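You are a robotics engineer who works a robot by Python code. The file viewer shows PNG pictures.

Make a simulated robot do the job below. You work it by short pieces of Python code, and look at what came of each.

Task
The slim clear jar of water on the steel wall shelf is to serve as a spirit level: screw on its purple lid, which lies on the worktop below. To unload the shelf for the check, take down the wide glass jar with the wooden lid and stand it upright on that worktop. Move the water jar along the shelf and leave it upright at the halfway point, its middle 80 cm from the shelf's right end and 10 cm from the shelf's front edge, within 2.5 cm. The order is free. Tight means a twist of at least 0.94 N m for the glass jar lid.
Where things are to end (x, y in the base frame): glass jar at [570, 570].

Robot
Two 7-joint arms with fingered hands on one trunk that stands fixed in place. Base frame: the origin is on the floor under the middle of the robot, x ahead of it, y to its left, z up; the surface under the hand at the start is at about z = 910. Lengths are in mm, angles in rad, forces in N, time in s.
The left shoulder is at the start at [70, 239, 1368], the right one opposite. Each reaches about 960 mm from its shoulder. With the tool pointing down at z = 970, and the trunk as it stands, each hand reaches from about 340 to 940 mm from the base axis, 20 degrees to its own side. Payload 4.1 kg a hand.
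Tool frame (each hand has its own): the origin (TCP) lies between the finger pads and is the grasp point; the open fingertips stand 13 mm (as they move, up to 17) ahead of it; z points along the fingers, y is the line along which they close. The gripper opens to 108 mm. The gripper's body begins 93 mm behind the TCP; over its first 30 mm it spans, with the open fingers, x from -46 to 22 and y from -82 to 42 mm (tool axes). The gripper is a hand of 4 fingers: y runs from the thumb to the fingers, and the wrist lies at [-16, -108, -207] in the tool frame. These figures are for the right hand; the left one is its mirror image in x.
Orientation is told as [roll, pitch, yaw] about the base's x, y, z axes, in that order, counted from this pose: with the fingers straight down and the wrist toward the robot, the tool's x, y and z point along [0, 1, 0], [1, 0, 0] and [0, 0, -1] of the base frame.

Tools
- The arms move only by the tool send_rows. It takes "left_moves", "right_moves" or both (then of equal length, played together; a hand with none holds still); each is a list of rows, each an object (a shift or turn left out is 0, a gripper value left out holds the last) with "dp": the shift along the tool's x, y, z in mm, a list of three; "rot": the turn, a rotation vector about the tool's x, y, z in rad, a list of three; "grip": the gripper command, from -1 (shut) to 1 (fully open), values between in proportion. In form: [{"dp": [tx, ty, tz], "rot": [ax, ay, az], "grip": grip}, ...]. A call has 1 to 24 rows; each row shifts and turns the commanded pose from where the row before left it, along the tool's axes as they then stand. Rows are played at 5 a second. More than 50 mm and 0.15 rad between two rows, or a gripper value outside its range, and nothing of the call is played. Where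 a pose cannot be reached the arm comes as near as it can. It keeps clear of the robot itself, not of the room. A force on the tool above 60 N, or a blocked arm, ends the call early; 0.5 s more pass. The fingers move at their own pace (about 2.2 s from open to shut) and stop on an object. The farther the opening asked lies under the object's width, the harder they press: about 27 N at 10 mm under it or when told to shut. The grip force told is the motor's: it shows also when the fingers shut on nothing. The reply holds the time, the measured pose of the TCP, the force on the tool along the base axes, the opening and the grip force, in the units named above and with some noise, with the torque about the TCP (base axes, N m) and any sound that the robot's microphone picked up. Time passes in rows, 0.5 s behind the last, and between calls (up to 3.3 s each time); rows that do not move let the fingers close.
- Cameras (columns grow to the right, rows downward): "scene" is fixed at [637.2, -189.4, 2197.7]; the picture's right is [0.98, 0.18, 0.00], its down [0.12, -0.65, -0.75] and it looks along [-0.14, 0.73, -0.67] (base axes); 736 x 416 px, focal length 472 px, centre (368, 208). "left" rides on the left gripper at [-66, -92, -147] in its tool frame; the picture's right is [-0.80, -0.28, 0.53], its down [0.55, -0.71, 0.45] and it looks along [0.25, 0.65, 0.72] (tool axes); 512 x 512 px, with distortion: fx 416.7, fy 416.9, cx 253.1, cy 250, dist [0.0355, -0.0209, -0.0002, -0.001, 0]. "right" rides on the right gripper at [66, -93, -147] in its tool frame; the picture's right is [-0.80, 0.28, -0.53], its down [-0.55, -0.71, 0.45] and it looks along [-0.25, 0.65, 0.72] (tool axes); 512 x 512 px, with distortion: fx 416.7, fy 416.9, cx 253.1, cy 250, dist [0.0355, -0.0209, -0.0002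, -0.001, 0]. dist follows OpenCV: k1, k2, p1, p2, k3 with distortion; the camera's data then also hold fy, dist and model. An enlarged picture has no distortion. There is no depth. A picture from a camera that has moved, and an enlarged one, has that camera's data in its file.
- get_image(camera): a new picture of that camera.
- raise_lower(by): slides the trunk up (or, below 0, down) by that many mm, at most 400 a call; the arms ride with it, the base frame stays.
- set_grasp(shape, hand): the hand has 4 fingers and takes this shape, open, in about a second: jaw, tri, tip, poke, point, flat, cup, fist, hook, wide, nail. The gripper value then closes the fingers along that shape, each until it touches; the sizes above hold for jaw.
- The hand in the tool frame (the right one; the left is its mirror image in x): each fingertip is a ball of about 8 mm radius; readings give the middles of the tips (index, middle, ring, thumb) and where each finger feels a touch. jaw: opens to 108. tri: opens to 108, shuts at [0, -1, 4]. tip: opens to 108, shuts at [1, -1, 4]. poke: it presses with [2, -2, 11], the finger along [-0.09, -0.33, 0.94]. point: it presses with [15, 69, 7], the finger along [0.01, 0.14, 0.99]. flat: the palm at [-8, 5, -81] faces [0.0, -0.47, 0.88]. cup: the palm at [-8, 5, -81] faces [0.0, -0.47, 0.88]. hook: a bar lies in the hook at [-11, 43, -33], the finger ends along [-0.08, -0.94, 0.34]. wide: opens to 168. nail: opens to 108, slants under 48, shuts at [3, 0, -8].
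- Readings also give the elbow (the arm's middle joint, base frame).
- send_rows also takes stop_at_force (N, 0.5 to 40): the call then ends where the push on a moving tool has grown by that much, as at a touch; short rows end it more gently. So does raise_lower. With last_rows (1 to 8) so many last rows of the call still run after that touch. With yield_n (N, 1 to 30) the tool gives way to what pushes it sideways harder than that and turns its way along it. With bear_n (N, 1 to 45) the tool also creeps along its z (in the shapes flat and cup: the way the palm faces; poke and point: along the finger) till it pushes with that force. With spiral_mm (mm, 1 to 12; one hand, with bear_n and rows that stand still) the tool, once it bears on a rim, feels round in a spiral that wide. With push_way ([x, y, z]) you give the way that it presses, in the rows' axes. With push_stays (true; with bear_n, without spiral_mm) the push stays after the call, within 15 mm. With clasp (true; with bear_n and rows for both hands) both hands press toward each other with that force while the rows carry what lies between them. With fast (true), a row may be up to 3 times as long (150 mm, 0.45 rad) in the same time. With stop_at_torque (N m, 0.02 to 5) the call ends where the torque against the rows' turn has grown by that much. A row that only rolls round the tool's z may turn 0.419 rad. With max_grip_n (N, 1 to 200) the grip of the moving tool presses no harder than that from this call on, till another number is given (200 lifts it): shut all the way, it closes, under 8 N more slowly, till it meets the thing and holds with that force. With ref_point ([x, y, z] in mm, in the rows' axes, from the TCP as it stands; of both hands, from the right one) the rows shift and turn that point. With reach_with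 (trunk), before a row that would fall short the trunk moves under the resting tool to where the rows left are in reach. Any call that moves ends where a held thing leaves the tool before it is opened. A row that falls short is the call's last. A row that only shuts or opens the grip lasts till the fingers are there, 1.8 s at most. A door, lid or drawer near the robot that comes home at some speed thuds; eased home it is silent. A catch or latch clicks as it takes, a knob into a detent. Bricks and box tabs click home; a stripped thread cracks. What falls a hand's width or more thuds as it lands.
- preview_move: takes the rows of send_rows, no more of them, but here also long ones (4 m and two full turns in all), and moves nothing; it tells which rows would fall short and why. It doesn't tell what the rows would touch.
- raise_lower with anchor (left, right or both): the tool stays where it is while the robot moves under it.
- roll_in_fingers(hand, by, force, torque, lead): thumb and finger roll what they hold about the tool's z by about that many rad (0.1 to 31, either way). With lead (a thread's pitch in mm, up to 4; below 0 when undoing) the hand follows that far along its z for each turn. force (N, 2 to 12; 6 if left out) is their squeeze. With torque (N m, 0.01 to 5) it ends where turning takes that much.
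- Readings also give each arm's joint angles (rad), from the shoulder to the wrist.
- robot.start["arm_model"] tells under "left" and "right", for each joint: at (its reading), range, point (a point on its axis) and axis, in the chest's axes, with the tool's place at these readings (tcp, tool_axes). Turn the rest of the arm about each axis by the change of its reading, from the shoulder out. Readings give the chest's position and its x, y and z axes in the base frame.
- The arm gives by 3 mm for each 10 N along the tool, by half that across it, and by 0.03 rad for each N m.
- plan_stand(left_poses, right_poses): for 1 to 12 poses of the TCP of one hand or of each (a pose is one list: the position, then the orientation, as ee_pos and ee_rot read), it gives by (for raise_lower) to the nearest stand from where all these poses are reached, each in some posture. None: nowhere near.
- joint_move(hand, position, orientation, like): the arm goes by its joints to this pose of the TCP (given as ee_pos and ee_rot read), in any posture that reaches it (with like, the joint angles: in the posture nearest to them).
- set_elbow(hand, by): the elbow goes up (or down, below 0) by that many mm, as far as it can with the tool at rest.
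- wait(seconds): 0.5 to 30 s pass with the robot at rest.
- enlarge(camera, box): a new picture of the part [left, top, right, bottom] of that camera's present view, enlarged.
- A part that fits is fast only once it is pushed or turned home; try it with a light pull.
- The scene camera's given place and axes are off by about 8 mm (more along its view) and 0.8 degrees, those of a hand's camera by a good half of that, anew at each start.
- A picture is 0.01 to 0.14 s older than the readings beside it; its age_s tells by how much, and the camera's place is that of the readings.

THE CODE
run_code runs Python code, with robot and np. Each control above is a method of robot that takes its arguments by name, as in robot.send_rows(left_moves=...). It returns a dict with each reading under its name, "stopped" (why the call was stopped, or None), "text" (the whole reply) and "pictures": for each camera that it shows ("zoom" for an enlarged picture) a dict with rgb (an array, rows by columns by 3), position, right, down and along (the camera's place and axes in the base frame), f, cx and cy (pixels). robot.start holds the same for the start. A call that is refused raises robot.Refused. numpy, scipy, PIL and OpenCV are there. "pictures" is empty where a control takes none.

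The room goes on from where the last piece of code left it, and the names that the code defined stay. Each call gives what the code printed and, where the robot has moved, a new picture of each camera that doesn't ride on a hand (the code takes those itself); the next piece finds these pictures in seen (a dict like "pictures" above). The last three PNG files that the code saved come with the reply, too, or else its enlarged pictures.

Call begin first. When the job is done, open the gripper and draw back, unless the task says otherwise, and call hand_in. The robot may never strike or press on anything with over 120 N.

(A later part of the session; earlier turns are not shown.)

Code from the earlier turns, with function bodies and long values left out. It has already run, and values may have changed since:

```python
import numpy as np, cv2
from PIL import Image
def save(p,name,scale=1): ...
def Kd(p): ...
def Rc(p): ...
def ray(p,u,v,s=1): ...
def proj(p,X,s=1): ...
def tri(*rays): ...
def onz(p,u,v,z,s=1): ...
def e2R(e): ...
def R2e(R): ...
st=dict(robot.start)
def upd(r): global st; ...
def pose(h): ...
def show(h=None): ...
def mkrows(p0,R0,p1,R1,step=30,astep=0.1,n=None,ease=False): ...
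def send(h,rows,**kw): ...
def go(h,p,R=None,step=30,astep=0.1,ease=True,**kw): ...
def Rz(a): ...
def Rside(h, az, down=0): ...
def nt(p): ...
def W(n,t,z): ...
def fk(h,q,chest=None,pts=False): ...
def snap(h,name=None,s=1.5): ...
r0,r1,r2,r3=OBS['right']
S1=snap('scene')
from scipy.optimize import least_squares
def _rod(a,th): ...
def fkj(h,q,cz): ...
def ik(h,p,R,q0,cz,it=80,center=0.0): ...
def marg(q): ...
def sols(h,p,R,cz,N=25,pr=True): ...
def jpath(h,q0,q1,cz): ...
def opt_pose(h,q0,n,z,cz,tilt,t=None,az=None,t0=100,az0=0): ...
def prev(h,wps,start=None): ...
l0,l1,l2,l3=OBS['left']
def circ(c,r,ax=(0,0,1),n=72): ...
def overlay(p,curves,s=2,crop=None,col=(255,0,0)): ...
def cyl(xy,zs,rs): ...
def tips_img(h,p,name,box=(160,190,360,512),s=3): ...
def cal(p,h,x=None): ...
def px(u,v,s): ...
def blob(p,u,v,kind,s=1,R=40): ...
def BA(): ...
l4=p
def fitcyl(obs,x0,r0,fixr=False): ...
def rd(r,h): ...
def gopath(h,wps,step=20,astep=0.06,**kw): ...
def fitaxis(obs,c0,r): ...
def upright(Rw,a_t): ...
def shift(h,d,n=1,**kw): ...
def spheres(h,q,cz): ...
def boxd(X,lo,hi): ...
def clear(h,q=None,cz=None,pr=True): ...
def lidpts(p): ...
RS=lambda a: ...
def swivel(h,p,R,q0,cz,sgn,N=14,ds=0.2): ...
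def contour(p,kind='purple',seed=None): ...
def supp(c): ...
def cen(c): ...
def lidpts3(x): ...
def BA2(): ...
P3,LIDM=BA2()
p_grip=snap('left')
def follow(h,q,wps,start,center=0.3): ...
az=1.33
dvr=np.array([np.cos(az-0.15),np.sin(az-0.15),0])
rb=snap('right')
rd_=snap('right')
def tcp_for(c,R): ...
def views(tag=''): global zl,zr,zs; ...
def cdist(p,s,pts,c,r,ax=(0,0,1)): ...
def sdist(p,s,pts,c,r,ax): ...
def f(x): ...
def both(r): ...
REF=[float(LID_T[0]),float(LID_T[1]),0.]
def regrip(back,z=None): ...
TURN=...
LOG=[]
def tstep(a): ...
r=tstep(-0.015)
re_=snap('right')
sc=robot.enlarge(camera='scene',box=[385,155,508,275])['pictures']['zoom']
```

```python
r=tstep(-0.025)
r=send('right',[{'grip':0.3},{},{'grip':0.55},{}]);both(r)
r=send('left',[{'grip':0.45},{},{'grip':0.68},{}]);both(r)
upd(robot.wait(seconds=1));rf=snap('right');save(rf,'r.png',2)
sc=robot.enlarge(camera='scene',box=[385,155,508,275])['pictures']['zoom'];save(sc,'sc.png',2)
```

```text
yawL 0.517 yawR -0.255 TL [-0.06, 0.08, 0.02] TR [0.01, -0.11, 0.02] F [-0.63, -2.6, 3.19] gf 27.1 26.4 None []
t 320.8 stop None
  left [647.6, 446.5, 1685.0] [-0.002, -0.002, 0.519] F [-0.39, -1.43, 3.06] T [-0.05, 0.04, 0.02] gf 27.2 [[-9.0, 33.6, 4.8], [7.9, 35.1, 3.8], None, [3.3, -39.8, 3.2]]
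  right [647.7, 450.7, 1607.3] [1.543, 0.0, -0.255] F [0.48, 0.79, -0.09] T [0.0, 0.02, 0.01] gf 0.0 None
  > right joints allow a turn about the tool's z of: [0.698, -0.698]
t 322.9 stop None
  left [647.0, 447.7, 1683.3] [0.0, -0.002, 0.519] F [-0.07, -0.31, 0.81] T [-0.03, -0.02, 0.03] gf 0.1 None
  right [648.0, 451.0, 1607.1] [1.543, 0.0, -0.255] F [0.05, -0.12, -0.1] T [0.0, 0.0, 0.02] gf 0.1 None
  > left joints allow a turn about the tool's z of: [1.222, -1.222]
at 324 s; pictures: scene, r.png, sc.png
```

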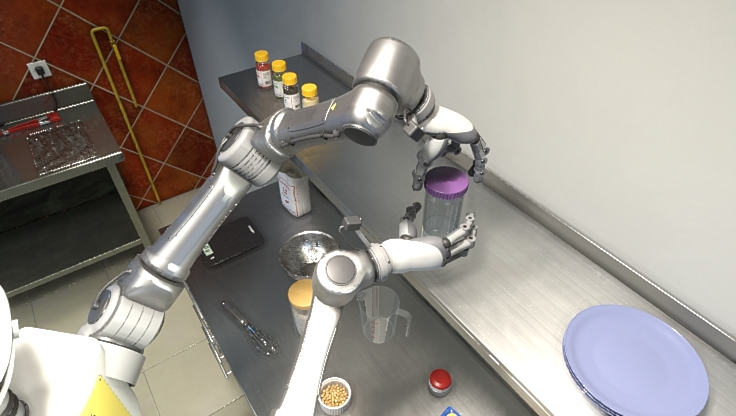

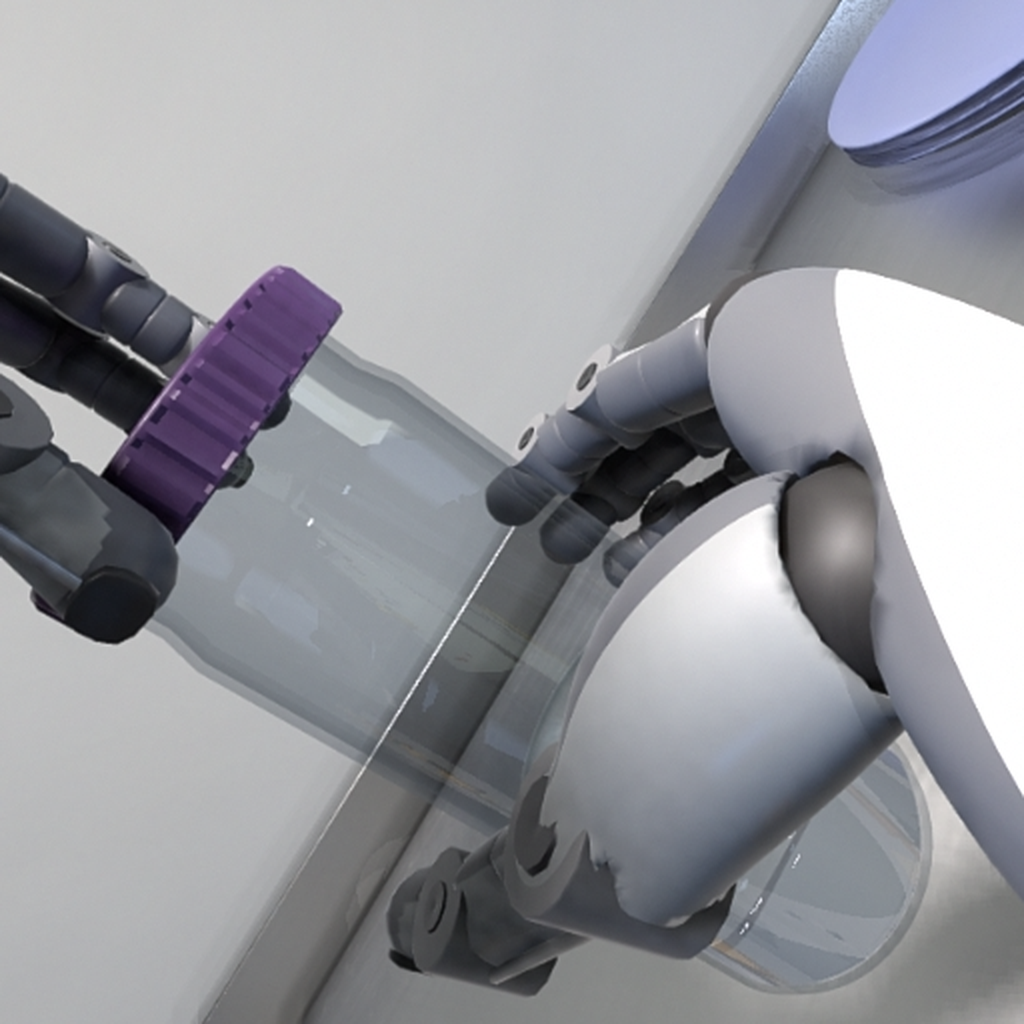

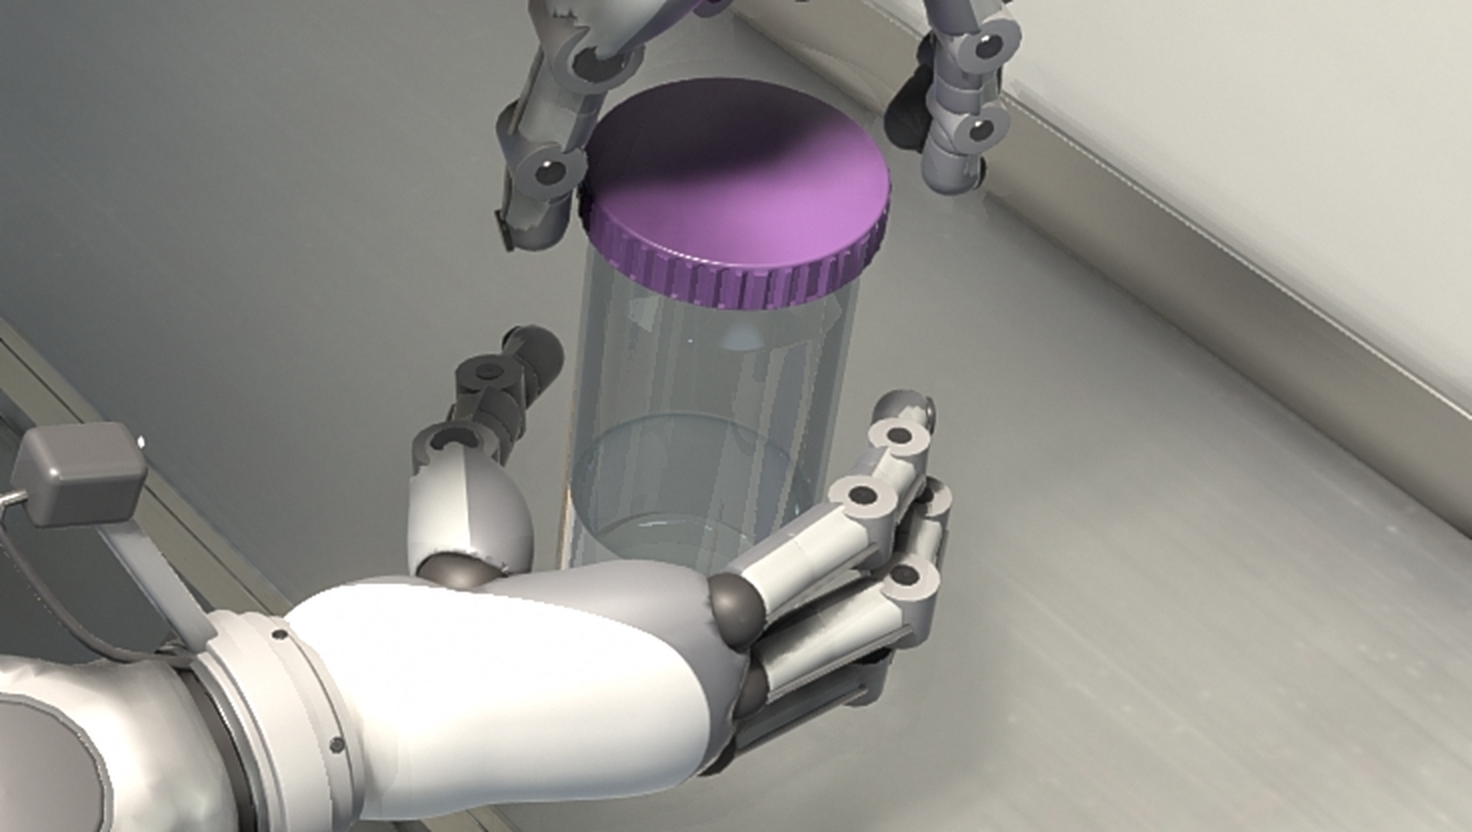

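```python
from scipy.ndimage import map_coordinates, gaussian_filter
def jar_in_right(p,r=33.3,pr=True):
    g=gaussian_filter(p['rgb'].astype(float).mean(2),0.7);c=cal(p,'right');pts=[]
    # scan lines across the two side edges, against the bright wall
    for (a,b) in [((222,175),(203,212)),((236,185),(217,222)),((248,194),(229,231)),((102,375),(124,335)),((125,387),(147,347)),((148,400),(170,360))]:
        t=np.linspace(0,1,200);P=np.outer(1-t,a)+np.outer(t,b);v=map_coordinates(g,[P[:,1],P[:,0]],order=1);d=np.gradient(v)
        i=np.argmin(d[5:-5])+5;pts.append(tuple(P[i]))
    RR=[ray(c,*q) for q in pts]
    def f(x):
        return [abs(d[0]*(x[1]-o[1])-d[1]*(x[0]-o[0]))/np.linalg.norm(d[:2])-r for o,d in RR]
    s=least_squares(f,p['tcp'][:2]);X=np.r_[s.x,p['tcp'][2]];loc=p['R'].T@(X-p['tcp'])
    if pr:print('jar',X.round(1),'in tool',loc.round(1),'res',s.fun.round(1))
    return X,loc
for q in(rb,rd_,re_,rf): jar_in_right(q)
```

```text
jar [ 645.3  451.9 1606.7] in tool [-0.   0.2 -1.2] res [-0.1 -0.   0.1  0.  -0.  -0. ]
jar [ 644.4  452.1 1606.5] in tool [-0.  -0.9 -1.1] res [-0.  0. -0. -0.  0. -0.]
jar [ 644.5  447.  1605.7] in tool [-0.1 -1.1 -5.4] res [-0.1 -0.   0.1  0.1  0.  -0.1]
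jar [ 643.6  444.6 1607.1] in tool [-0.2 -2.6 -7.4] res [ 0.  -0.1  0.1 -0.1  0.   0.1]
at 324 s; pictures: none, as the robot has not moved
```

```python
X,loc=jar_in_right(rf);p,R=pose('right')
go('right',p+R@np.array([0,loc[1],loc[2]-3.5]),Rside('right',az,0.0),step=4)
r=send('right',[{'grip':0.42},{}]);q=snap('right');X,loc=jar_in_right(q)
if abs(loc[1])>1.2 or abs(loc[2]-3.5)>1.5:
    send('right',[{'dp':[0,float(loc[1]),float(loc[2]-3.5)]},{}]);X,loc=jar_in_right(snap('right'))
r=send('right',[{'grip':-1},{},{},{}],max_grip_n=5);r=upd(robot.wait(seconds=1))
r=send('right',[{'grip':-1},{},{},{}],max_grip_n=200);r=upd(robot.wait(seconds=2));both(r);print(st['right_fingertips'])
X,loc=jar_in_right(snap('right'))
def lid_in_left(p,ztop):
    c=cal(p,'left');h=supp(contour(p));idx=[12,13,14,15,0,1,2]
    f=lambda x:(supp(proj(c,lidpts3([x[0],x[1],ztop,36.9,13])))-h)[idx]
    s=least_squares(f,p['tcp'][:2]);X=np.r_[s.x,ztop];loc=p['R'].T@(X-p['tcp']);print('lid',X.round(1),'in tool',loc.round(1),s.fun.round(1));return X,loc
lid_in_left(p_grip,924)
ql=snap('left');XL,locL=lid_in_left(ql,1688)
Image.fromarray(overlay(cal(ql,'left'),[lidpts3([*XL,36.9,13])],s=2)).save('o.png')
```

```text
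jar [ 643.6  444.6 1607.1] in tool [-0.2 -2.6 -7.4] res [ 0.  -0.1  0.1 -0.1  0.   0.1]
jar [ 643.4  443.7 1605.6] in tool [-0.   1.9  2. ] res [-0.  -0.   0.1 -0.   0.   0. ]
jar [ 633.6  429.2 1605.3] in tool [  0.   -6.  -12.3] res [ 4.6  0.4 -5.8 -0.3 -0.3 -0.3]
t 333.0 stop None
  left [647.1, 447.7, 1683.2] [0.0, -0.002, 0.519] F [0.04, -0.01, 0.14] T [0.03, 0.03, -0.01] gf 0.1 None
  right [642.2, 439.6, 1605.2] [1.571, 0.001, -0.242] F [-0.29, -0.21, 0.19] T [0.0, 0.06, -0.01] gf 27.4 [[8.7, 33.9, 4.9], [-9.2, 32.9, 5.0], [-28.2, 33.5, 1.2], [-3.8, -31.6, 2.6]]
[[8.7, 38.1, 4.0], [-9.0, 39.4, 4.5], [-27.1, 38.4, -0.6], [-4.6, -38.1, 3.5]]
jar [ 631.1  426.8 1605.2] in tool [ -0.   -7.8 -15.1] res [-3.2 -1.8  4.5 -0.1 -0.2 -0.2]
lid [557.5 472.1 924. ] in tool [ 2.3 -0.4 -1. ] [-0.1  0.1 -0.  -0.1  0.1 -0.   0. ]
lid [ 644.3  441.  1688. ] in tool [-4.4 -5.7 -4.8] [ 0.1  0.3 -0.2 -0.4  0.2  0.2 -0. ]
at 333 s; pictures: scene, o.png
```

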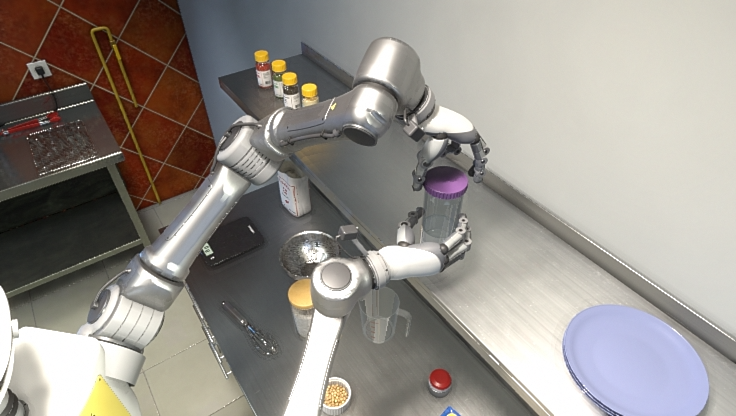

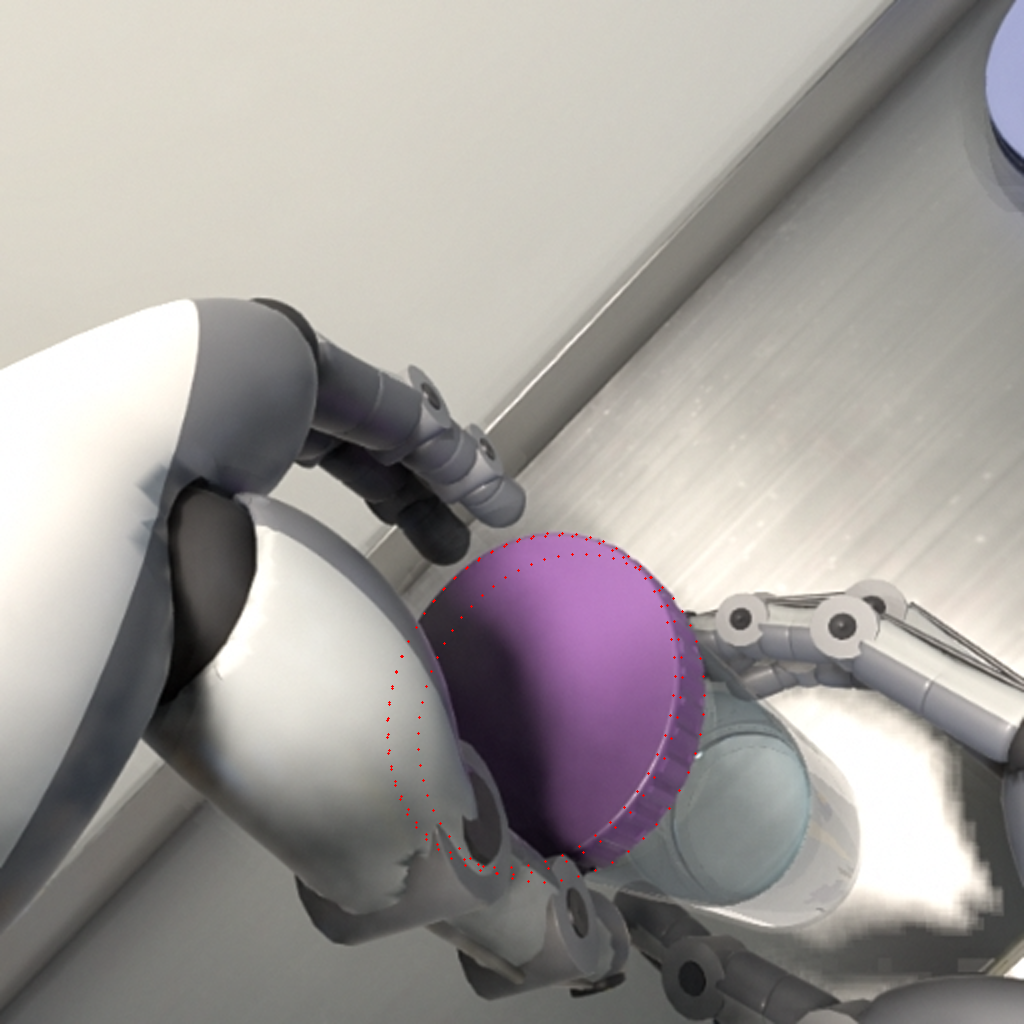

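```python
def jar_in_right(p,r=33.3,pr=True):
    g=gaussian_filter(p['rgb'].astype(float).mean(2),0.7);c=cal(p,'right');pts=[]
    for (a,b) in [((208,178),(189,215)),((216,184),(197,221)),((224,189),(205,226)),((102,375),(124,335)),((125,387),(147,347)),((145,398),(167,358))]:
        t=np.linspace(0,1,200);P=np.outer(1-t,a)+np.outer(t,b);v=map_coordinates(g,[P[:,1],P[:,0]],order=1);d=np.gradient(v)
        dd=d[5:-5];i=np.argmax(dd<0.6*dd.min());i=i+np.argmin(dd[i:i+8])+5;pts.append(tuple(P[i]))
    RR=[ray(c,*q) for q in pts]
    f=lambda x:[abs(d[0]*(x[1]-o[1])-d[1]*(x[0]-o[0]))/np.linalg.norm(d[:2])-r for o,d in RR]
    s=least_squares(f,p['tcp'][:2]);X=np.r_[s.x,p['tcp'][2]];loc=p['R'].T@(X-p['tcp'])
    if pr:print('jar',X.round(1),'in tool',loc.round(1),'res',abs(s.fun).max().round(1))
    return X,loc
jar_in_right(snap('right'))
Ry=e2R([0,0,0.7]);go('left',tcp_for([XL[0],XL[1],1685.3],Ry),Ry,step=4,astep=0.05)
XL2,locL=lid_in_left(snap('left'),1688)
send('left',[{'dp':[float(locL[0]-2.3),float(locL[1]+0.4),0]},{}]);XL2,locL=lid_in_left(snap('left'),1688)
send('left',[{'grip':0.45},{},{'grip':-1},{},{}],max_grip_n=200);r=upd(robot.wait(seconds=1.5));both(r)
XL2,locL=lid_in_left(snap('left'),1688);REF=[float(locL[0]),float(locL[1]),0.]
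for i in range(10):
    r=tstep(0.025);X,loc=jar_in_right(snap('right'))
    if r['left_ft_torque'][2]>1.0 or r['stopped']:break
both(r);views()
```

```text
jar [ 643.3  444.6 1605.2] in tool [-0.  -0.2  5.1] res 0.1
lid [ 646.5  443.  1688. ] in tool [ 2.   2.9 -2.6] [-0.2 -0.2  0.2 -0.   0.2  0.1 -0.3]
lid [ 644.9  442.4 1688. ] in tool [ 3.2 -2.  -2.6] [ 0.1 -0.   0.  -0.1  0.   0.1 -0. ]
t 339.2 stop None
  left [648.7, 441.5, 1686.0] [0.0, 0.001, 0.697] F [0.83, 0.28, 0.04] T [0.0, -0.01, -0.01] gf 27.4 [[-8.0, 32.3, 4.1], [8.5, 34.7, 4.8], None, [4.4, -40.0, 3.0]]
  right [642.2, 439.5, 1605.2] [1.571, 0.001, -0.242] F [-0.76, -0.36, -0.02] T [0.03, 0.08, 0.02] gf 27.2 [[8.9, 32.3, 5.8], [-9.2, 33.7, 5.6], [-26.8, 33.0, 1.4], [-4.1, -32.1, 2.8]]
lid [ 644.6  442.  1688. ] in tool [ 3.  -2.8 -2. ] [-0.4  0.1  0.2 -0.   0.1 -0.2 -0.1]
yawL 0.676 yawR -0.245 TL [0.04, -0.04, 0.15] TR [-0.02, -0.03, -0.11] F [0.54, 0.55, 0.14] gf 26.4 26.8 None []
jar [ 643.5  444.4 1605.2] in tool [-0.  -0.1  5. ] res 0.1
yawL 0.657 yawR -0.248 TL [0.04, 0.0, 0.23] TR [-0.05, 0.04, -0.19] F [0.13, 0.7, 0.16] gf 27.0 27.4 None []
jar [ 644.3  445.3 1605.2] in tool [-0.   0.3  6.3] res 0.0
yawL 0.629 yawR -0.25 TL [0.01, 0.02, 0.32] TR [0.0, 0.03, -0.32] F [0.53, 0.5, 0.45] gf 27.6 26.8 None []
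jar [ 642.4  444.8 1605.3] in tool [ 0.  -1.2  5.3] res 0.1
yawL 0.609 yawR -0.252 TL [0.03, -0.05, 0.43] TR [-0.01, 0.03, -0.43] F [0.35, 0.51, -0.11] gf 26.6 27.0 None []
jar [ 642.8  444.9 1605.3] in tool [ 0.  -1.3  5.3] res 0.0
yawL 0.592 yawR -0.256 TL [-0.01, -0.04, 0.57] TR [-0.02, 0.03, -0.54] F [0.41, 0.57, -0.02] gf 26.5 27.4 None []
jar [ 643.8  444.4 1605.3] in tool [-0.  -0.3  5.2] res 0.1
yawL 0.566 yawR -0.257 TL [0.06, 0.01, 0.55] TR [0.01, 0.1, -0.57] F [-0.51, 1.03, 0.19] gf 26.4 26.9 None []
jar [ 644.   444.2 1604.9] in tool [0.  0.1 5. ] res 0.1
yawL 0.54 yawR -0.259 TL [0.02, -0.01, 0.6] TR [-0.05, 0.03, -0.6] F [0.15, 1.37, 0.36] gf 27.1 26.5 None []
jar [ 644.   444.6 1604.9] in tool [0.  0.3 5.5] res 0.0
yawL 0.514 yawR -0.259 TL [0.05, -0.09, 0.63] TR [-0.02, 0.03, -0.65] F [0.27, 1.17, 0.23] gf 27.6 26.3 None []
jar [ 644.   444.5 1605. ] in tool [0.  0.2 5.4] res 0.1
yawL 0.493 yawR -0.262 TL [0.05, -0.02, 0.65] TR [-0.03, 0.07, -0.69] F [0.01, 1.61, -0.08] gf 27.1 27.0 None []
jar [ 643.8  444.2 1604.9] in tool [ 0.  -0.3  5.2] res 0.1
yawL 0.469 yawR -0.262 TL [0.07, -0.07, 0.69] TR [0.0, 0.08, -0.7] F [0.27, 2.3, 0.37] gf 26.7 27.0 None []
jar [ 643.5  444.2 1605. ] in tool [ 0.  -0.3  5.3] res 0.1
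t 350.2 stop None
  left [649.1, 440.3, 1685.1] [-0.001, -0.004, 0.469] F [0.27, 2.3, 0.37] T [0.07, -0.07, 0.69] gf 26.7 [[-8.8, 32.0, 4.8], [8.8, 34.8, 3.8], None, [4.5, -39.9, 2.0]]
  right [642.4, 439.0, 1605.0] [1.569, 0.0, -0.262] F [0.36, -2.46, 0.04] T [0.0, 0.08, -0.7] gf 27.0 [[9.3, 32.1, 3.9], [-9.4, 33.4, 3.2], [-27.5, 32.6, 0.7], [-4.3, -31.3, 4.1]]
  > left joints allow a turn about the tool's z of: [1.222, -1.222]
at 351 s; pictures: scene, zr.png, zs.png, zl.png
```

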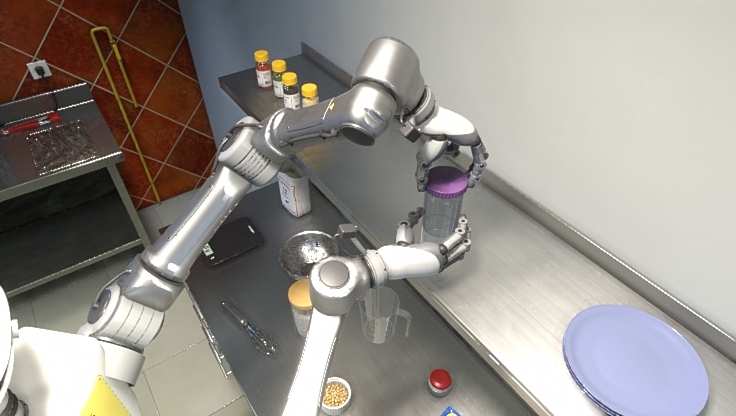

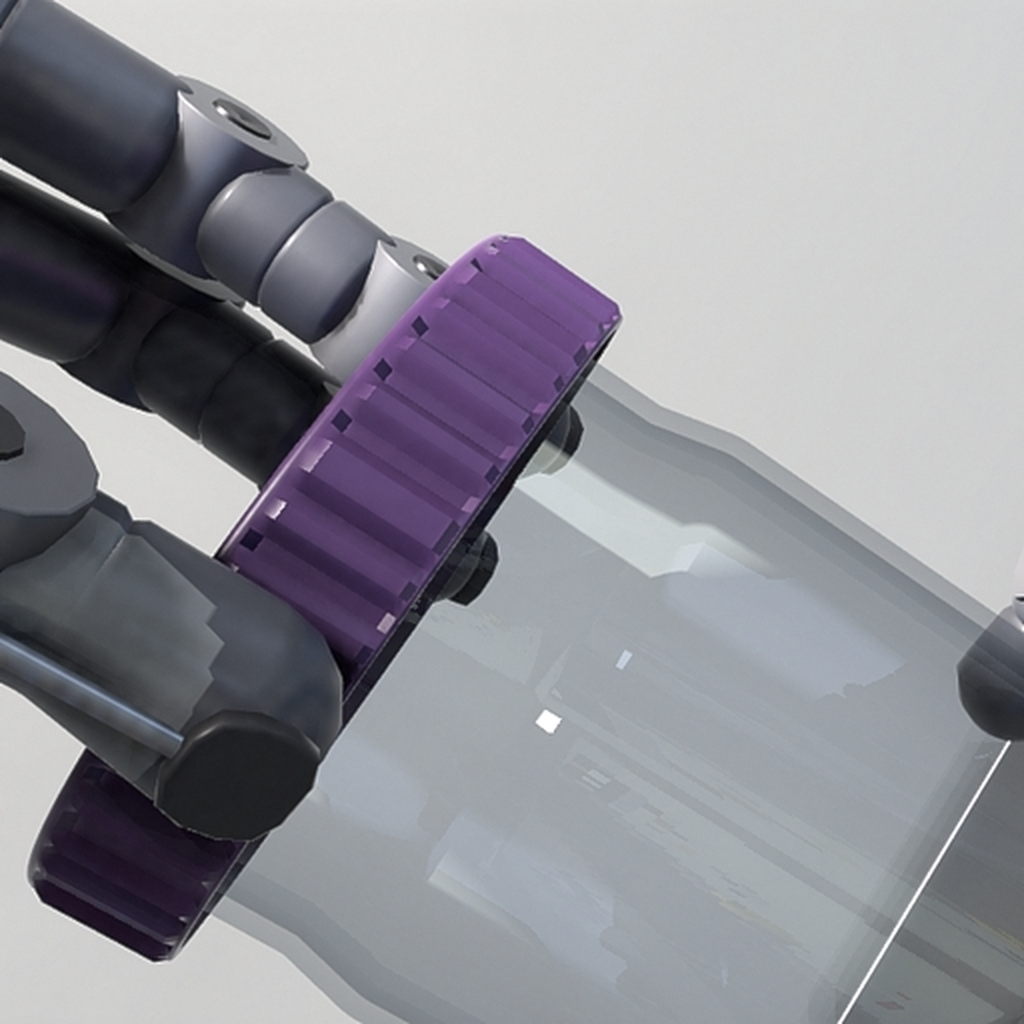

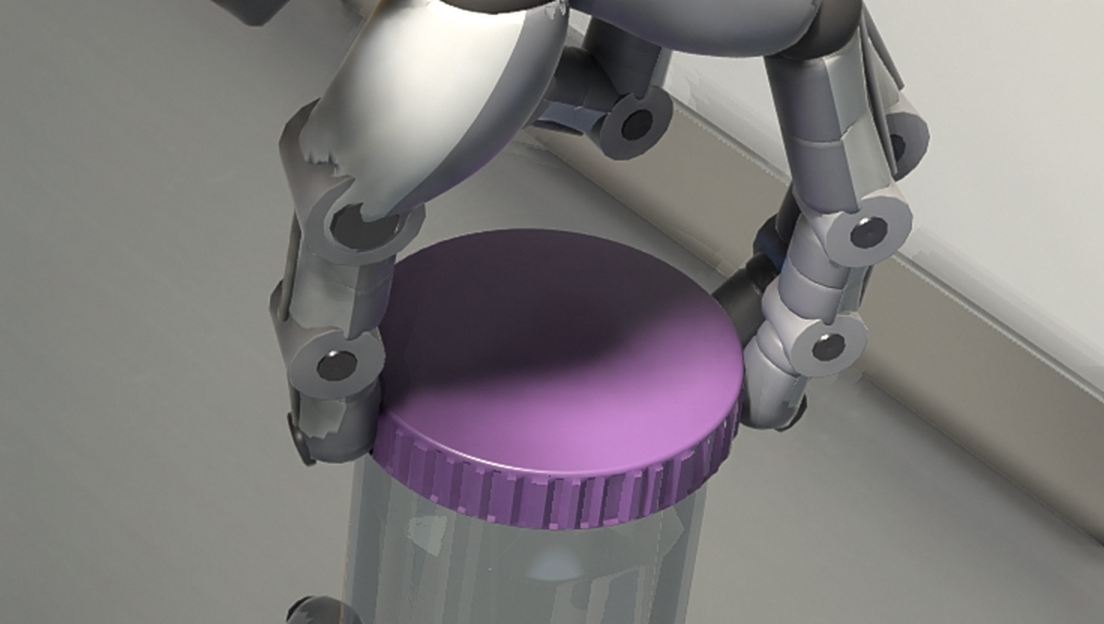

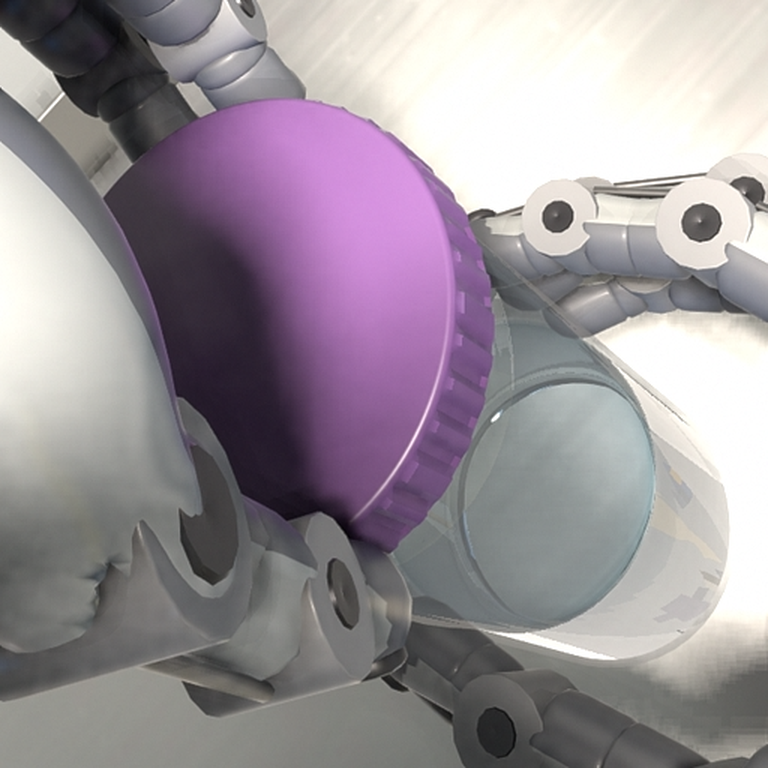

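```python
for i in range(22):
    r=tstep(0.025);X,loc=jar_in_right(snap('right'),pr=False);XL2,locL=lid_in_left(snap('left'),1688);print('      jar in right',loc.round(1))
    T=(r['left_ft_torque'][2]-r['right_ft_torque'][2])/2
    if T>1.1 or r['stopped'] or abs(loc[2]-5)>5 or np.linalg.norm(r['left_mean force'])>10:break
both(r);views()
```

```text
yawL 0.448 yawR -0.264 TL [0.07, -0.05, 0.73] TR [-0.05, 0.07, -0.75] F [-0.15, 2.42, 0.36] gf 26.9 26.9 None []
lid [ 645.3  442.7 1688. ] in tool [ 4.1 -2.8 -3. ] [-0.6  0.3  0.4 -0.1 -0.2 -0.1  0. ]
      jar in right [ 0.  -0.2  5.5]
yawL 0.424 yawR -0.264 TL [0.06, -0.11, 0.73] TR [-0.06, 0.11, -0.74] F [0.39, 2.16, 0.29] gf 26.4 27.4 None []
lid [ 645.8  442.1 1688. ] in tool [ 3.3 -2.1 -2.9] [-0.7  0.2  0.5 -0.1 -0.1 -0.1 -0.1]
      jar in right [ 0.  -0.2  5.2]
yawL 0.397 yawR -0.266 TL [0.03, -0.14, 0.78] TR [-0.02, 0.11, -0.77] F [0.1, 1.56, 0.04] gf 27.2 27.1 None []
lid [ 645.8  442.2 1688. ] in tool [ 3.  -2.7 -2.7] [-0.4  0.4  0.2 -0.3 -0.   0.   0. ]
      jar in right [-0.  -0.9  6.8]
yawL 0.376 yawR -0.266 TL [0.09, -0.09, 0.81] TR [0.02, 0.06, -0.84] F [0.38, 1.69, -0.19] gf 27.2 26.8 None []
lid [ 645.4  443.1 1688. ] in tool [ 3.7 -2.6 -2.7] [-0.7  0.5  0.3 -0.2  0.  -0.2  0. ]
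      jar in right [-0.  -1.1  6.8]
yawL 0.347 yawR -0.264 TL [0.07, -0.13, 0.77] TR [0.03, 0.09, -0.78] F [0.34, 1.22, 0.21] gf 27.1 26.9 None []
lid [ 647.1  443.  1688. ] in tool [ 3.1 -0.9 -2.8] [-0.6  0.3  0.3 -0.  -0.1 -0.1 -0.1]
      jar in right [-0.  -1.   6.3]
yawL 0.326 yawR -0.264 TL [0.04, -0.08, 0.82] TR [-0.01, 0.04, -0.79] F [0.15, 1.08, -0.53] gf 27.1 26.5 None []
lid [ 645.6  443.3 1688. ] in tool [ 4.1 -2.1 -2.4] [-0.7  0.2  0.3  0.1 -0.1 -0.2 -0.1]
      jar in right [-0.  -1.1  6.1]
yawL 0.302 yawR -0.266 TL [0.03, -0.15, 0.82] TR [0.04, 0.01, -0.85] F [0.39, 0.76, -2.17] gf 27.4 27.2 None []
lid [ 645.   441.6 1688. ] in tool [ 2.2 -2.  -2.6] [-0.3  0.5  0.2 -0.2 -0.2 -0.2  0.4]
      jar in right [-0.  -1.4  5.2]
yawL 0.274 yawR -0.266 TL [0.07, -0.04, 0.81] TR [0.06, 0.06, -0.87] F [0.55, 0.71, -2.35] gf 26.8 27.3 None []
lid [ 644.5  442.  1688. ] in tool [ 3.  -2.5 -2.5] [-0.4  0.4  0.2 -0.2 -0.2  0.1  0. ]
      jar in right [-0.  -2.4  5.1]
yawL 0.253 yawR -0.269 TL [0.0, -0.04, 0.95] TR [0.05, 0.03, -0.94] F [-0.02, 1.01, -3.2] gf 26.8 27.3 None []
lid [ 645.1  441.9 1688. ] in tool [ 2.7 -1.9 -2.4] [-0.6  0.3  0.3 -0.1 -0.  -0.2 -0.1]
      jar in right [-0.  -2.   5.7]
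yawL 0.224 yawR -0.269 TL [0.04, -0.04, 0.97] TR [0.06, 0.06, -0.96] F [-0.12, 0.75, -1.76] gf 26.9 27.2 None []
lid [ 646.3  442.2 1688. ] in tool [ 3.2 -0.7 -2. ] [-0.5  0.4  0.3 -0.2 -0.1 -0.1  0.1]
      jar in right [ 0.  -1.9  5.4]
yawL 0.201 yawR -0.271 TL [-0.03, -0.01, 0.98] TR [0.03, -0.01, -0.98] F [0.06, 0.31, -2.58] gf 26.9 27.1 None []
lid [ 645.4  441.7 1688. ] in tool [ 2.7 -1.6 -1.6] [-0.1  0.5  0.1 -0.4 -0.1  0.   0.3]
      jar in right [-0.  -1.9  5.5]
yawL 0.178 yawR -0.271 TL [0.05, -0.02, 1.03] TR [0.03, 0.08, -1.05] F [0.04, 0.88, -1.23] gf 27.0 27.8 None []
lid [ 645.5  441.4 1688. ] in tool [ 2.5 -1.5 -1.8] [-0.7  0.4  0.3 -0.2  0.1  0.1 -0.3]
      jar in right [-0.  -1.2  6.1]
yawL 0.155 yawR -0.272 TL [0.01, -0.03, 1.06] TR [0.03, 0.03, -1.07] F [-0.16, 0.46, -0.23] gf 27.7 26.8 None []
lid [ 645.8  441.2 1688. ] in tool [ 2.4 -1.  -1.9] [-0.5  0.4  0.3 -0.3 -0.2  0.2 -0.1]
      jar in right [-0.  -1.4  5.7]
yawL 0.135 yawR -0.272 TL [0.01, 0.03, 1.09] TR [0.04, 0.02, -1.09] F [-0.55, 0.63, -2.02] gf 27.5 26.6 None []
lid [ 646.9  442.3 1688. ] in tool [ 4.4  0.7 -1. ] [-0.3  0.4  0.3 -0.2 -0.5  0.2  0.1]
      jar in right [-0.  -1.6  4.9]
yawL 0.111 yawR -0.274 TL [-0.03, 0.03, 1.14] TR [0.03, 0.0, -1.17] F [-0.65, -0.07, -0.64] gf 26.6 27.4 None []
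lid [ 646.   442.6 1688. ] in tool [ 4.4 -0.6 -1.1] [-0.4  0.5  0.1 -0.  -0.6  0.3 -0. ]
      jar in right [-0.  -1.6  5.1]
t 367.9 stop None
  left [647.0, 438.3, 1686.9] [0.001, 0.0, 0.111] F [-0.65, -0.07, -0.64] T [-0.03, 0.03, 1.14] gf 26.6 [[-7.7, 32.7, 4.2], [8.7, 34.9, 3.7], None, [5.0, -40.5, 0.8]]
  right [644.4, 439.4, 1606.7] [1.573, 0.002, -0.274] F [1.23, 0.04, 0.92] T [0.03, 0.0, -1.17] gf 27.4 [[8.4, 32.4, 4.2], [-8.7, 31.9, 4.0], [-28.1, 31.8, 1.4], [-4.3, -32.6, 2.1]]
  > left joints allow a turn about the tool's z of: [0.873, -1.745]
at 368 s; pictures: scene, zr.png, zs.png, zl.png
```

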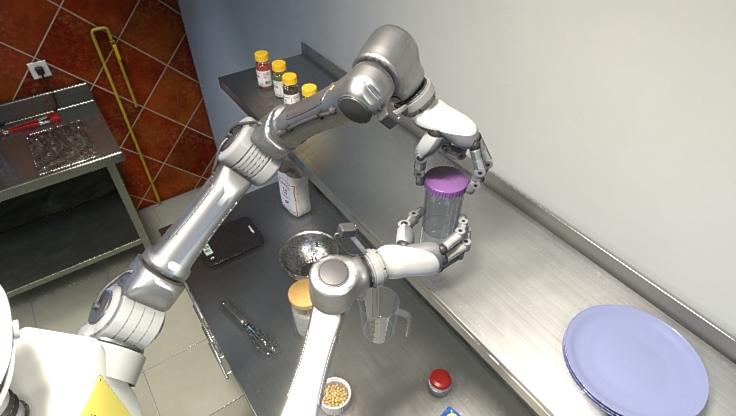

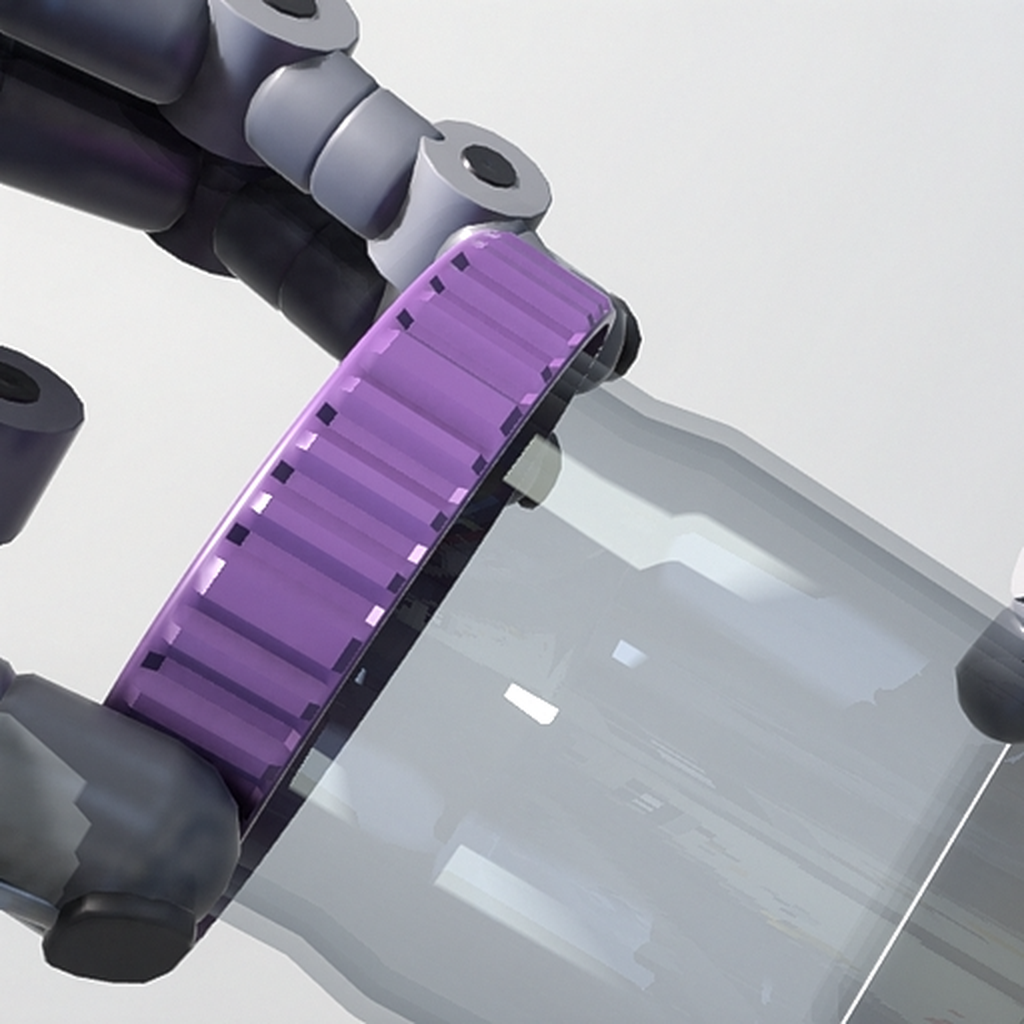

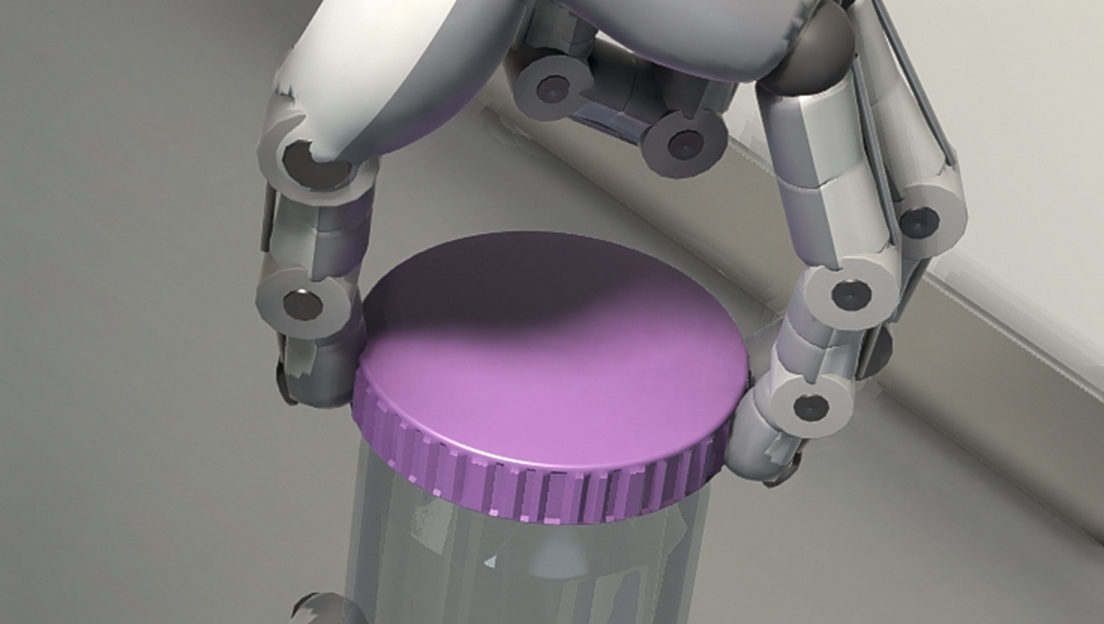

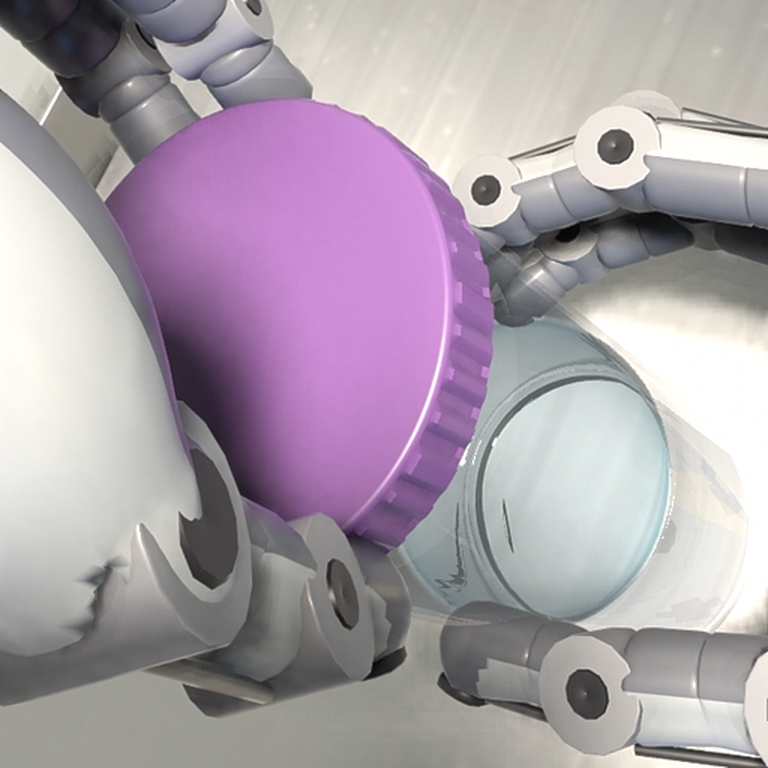

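```python
r=upd(robot.wait(seconds=1));print(r['left_ft_torque'],r['right_ft_torque'])
for i in range(12):
    T=(r['left_ft_torque'][2]-r['right_ft_torque'][2])/2
    if T<0.1:break
    r=tstep(-min(0.05,max(0.015,T/7)))
r=send('right',[{'grip':0.3},{},{'grip':0.55},{}]);both(r)
r=send('left',[{'grip':0.45},{},{'grip':0.7},{}]);both(r)
views();X,loc=jar_in_right(snap('right'));XL,locL=lid_in_left(snap('left'),1687.3)
```

```text
[0.0, 0.01, 1.11] [0.09, 0.05, -1.16]
yawL 0.143 yawR -0.265 TL [-0.02, -0.01, 0.85] TR [0.09, -0.01, -0.85] F [-0.51, 0.58, -0.28] gf 26.1 27.0 None []
yawL 0.188 yawR -0.254 TL [-0.01, 0.13, 0.51] TR [0.09, 0.05, -0.48] F [-1.26, 0.44, -0.19] gf 26.8 27.6 None []
yawL 0.223 yawR -0.249 TL [0.01, 0.05, 0.22] TR [0.03, -0.02, -0.21] F [-0.63, 0.25, 0.03] gf 27.5 26.7 None []
yawL 0.254 yawR -0.241 TL [-0.01, 0.11, 0.02] TR [0.06, 0.02, -0.01] F [-0.76, 0.01, 0.32] gf 26.9 26.7 None []
t 376.1 stop None
  left [647.6, 439.2, 1685.7] [-0.002, 0.0, 0.254] F [-0.32, -0.23, 0.1] T [-0.02, 0.04, 0.01] gf 27.3 [[-9.5, 30.6, 3.8], [7.6, 34.3, 3.8], None, [4.6, -40.7, 1.9]]
  right [643.2, 441.1, 1605.4] [1.571, 0.001, -0.239] F [0.4, 0.16, 0.18] T [-0.03, 0.01, 0.02] gf 0.1 None
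  > right joints allow a turn about the tool's z of: [1.396, -0.698]
t 378.9 stop None
  left [647.5, 439.5, 1685.3] [-0.002, 0.0, 0.254] F [-0.17, -0.08, -0.5] T [0.01, 0.0, 0.01] gf 0.0 None
  right [643.0, 440.9, 1605.5] [1.571, 0.001, -0.239] F [0.03, 0.2, 0.07] T [0.02, -0.02, 0.01] gf 0.1 None
  > left joints allow a turn about the tool's z of: [1.047, -1.571]
jar [ 643.9  442.4 1605.5] in tool [0.  0.6 1.7] res 0.1
lid [ 645.   438.6 1687.3] in tool [-0.2 -2.6 -1.9] [ 0.   0.3 -0.4 -0.1  0.1  0.1 -0. ]
at 379 s; pictures: scene, zr.png, zs.png, zl.png
```

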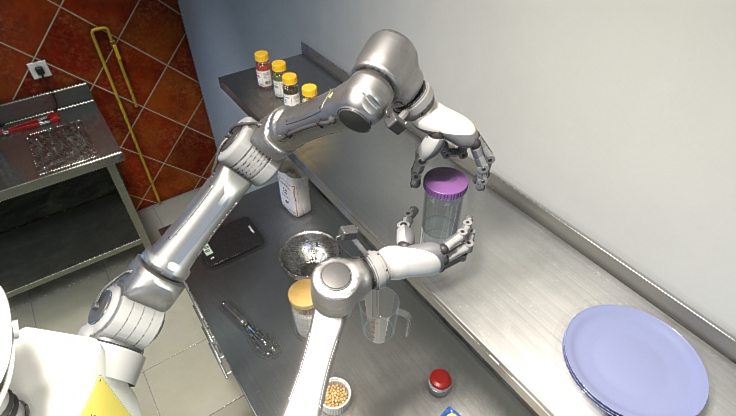

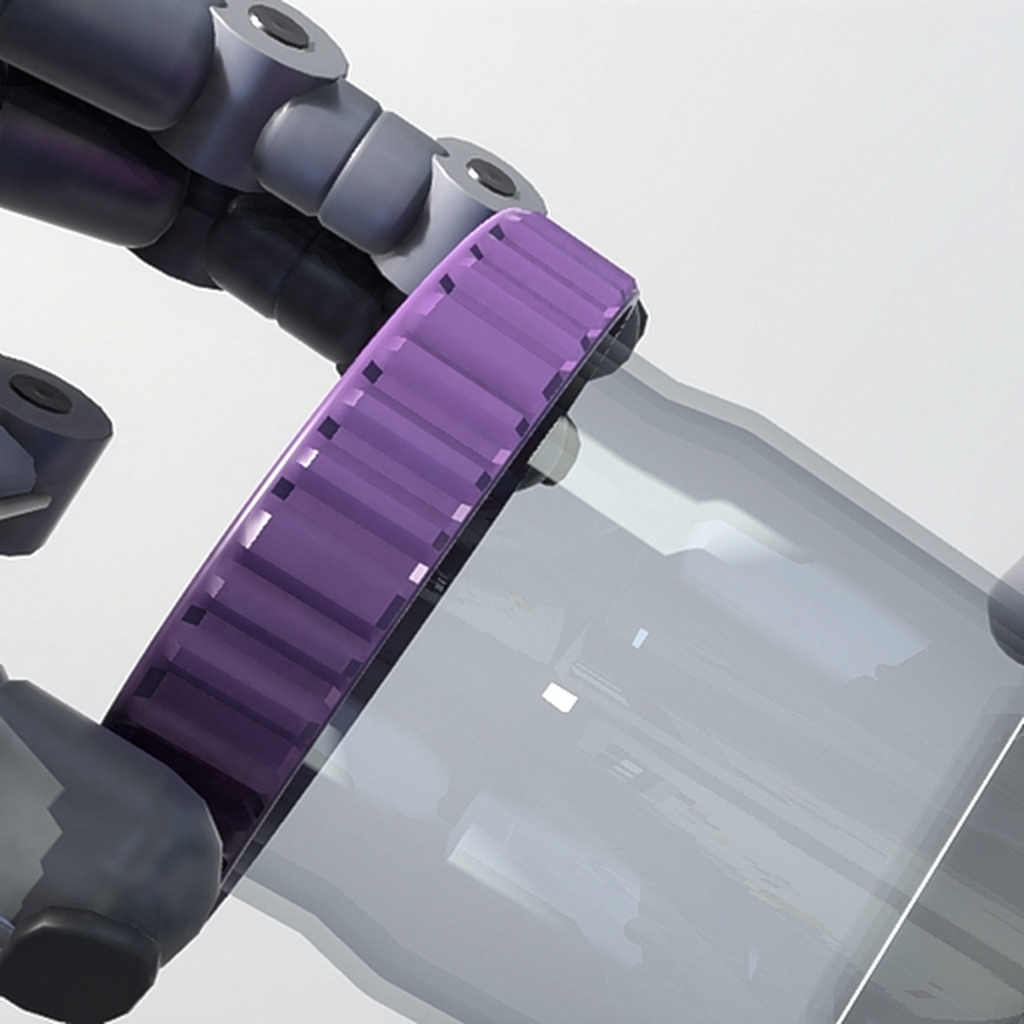

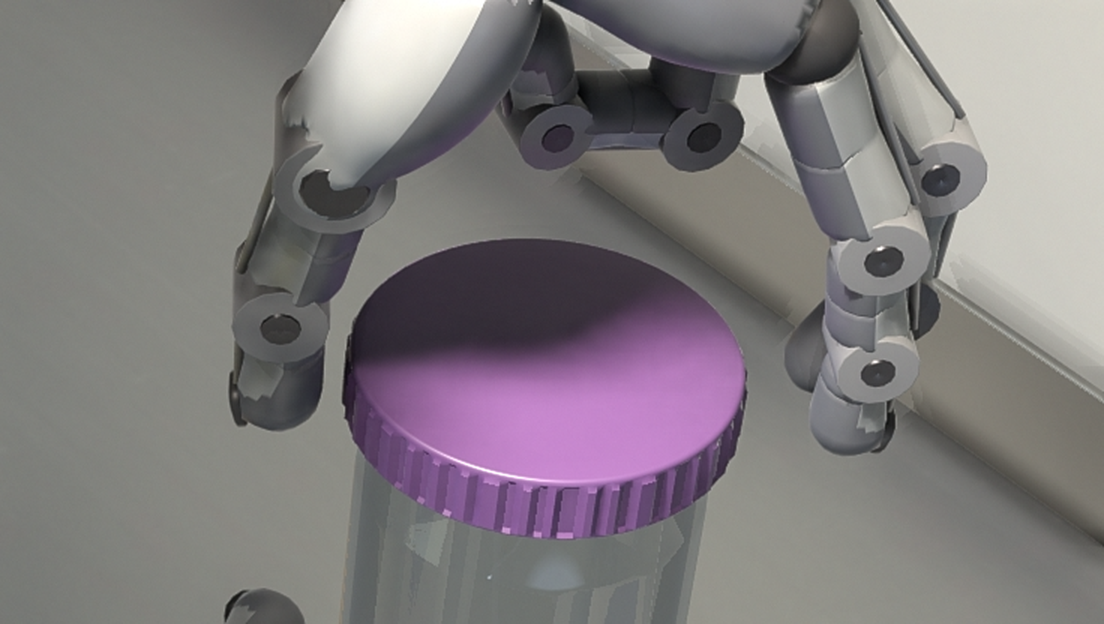

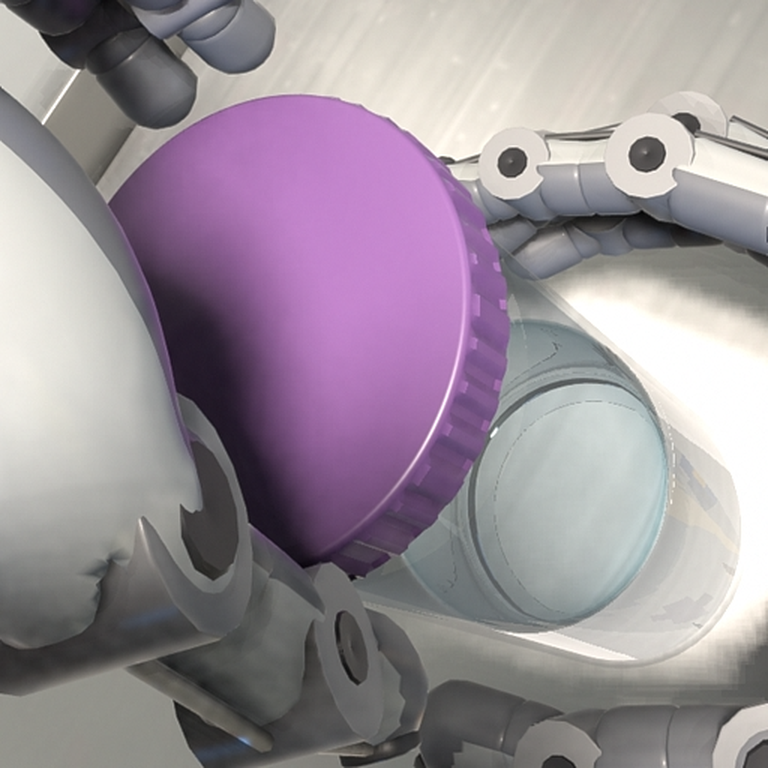

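```python
send('right',[{'grip':1},{}])
p,R=pose('right');go('right',p-70*R[:,2],R,step=8,stop_at_force=3);go('right',p-190*dvr,R,step=20);clear('right')
Sc=cal(S1,'scene')
print('left corner',nt(onz(Sc,439,156,1509.5,2)),'right corner',nt(P3['corner']))
c1=cal(l1,'left');print([nt(onz(c1,u,v,1509.5,2)).round(1) for u,v in((490,738),(750,746),(1010,755))])
c1=cal(l3,'left');print([nt(onz(c1,u,v,1509.5,2)).round(1) for u,v in((140,765),(400,1018))])
ed=[np.array([W(n,t,1509.5) for t in np.linspace(-800,800,200)]) for n in (700,)]
Image.fromarray(overlay(cal(l1,'left'),ed,s=3,crop=(230,300,512,420))).save('a.png')
Image.fromarray(overlay(cal(r1,'right'),ed,s=4,crop=(0,40,240,140))).save('b.png')
Image.fromarray(overlay(cal(l4,'left'),ed,s=4,crop=(0,420,160,512))).save('c.png')
```

```text
clear {'shelf': (168, 'palm'), 'top': (458, 'upper'), 'whisk': (622, 'wrist')} a6 [ 0.05  0.41 -0.91]
left corner [ 686.86  782.12 1509.5 ] right corner [ 696.584 -797.616 1509.335]
[array([ 693.8,  -30.9, 1509.5]), array([ 695.1, -177.9, 1509.5]), array([ 696.4, -329.3, 1509.5])]
[array([ 697.6,  196.4, 1509.5]), array([ 697.6,   57.1, 1509.5])]
at 391 s; pictures: scene, a.png, b.png, c.png
```

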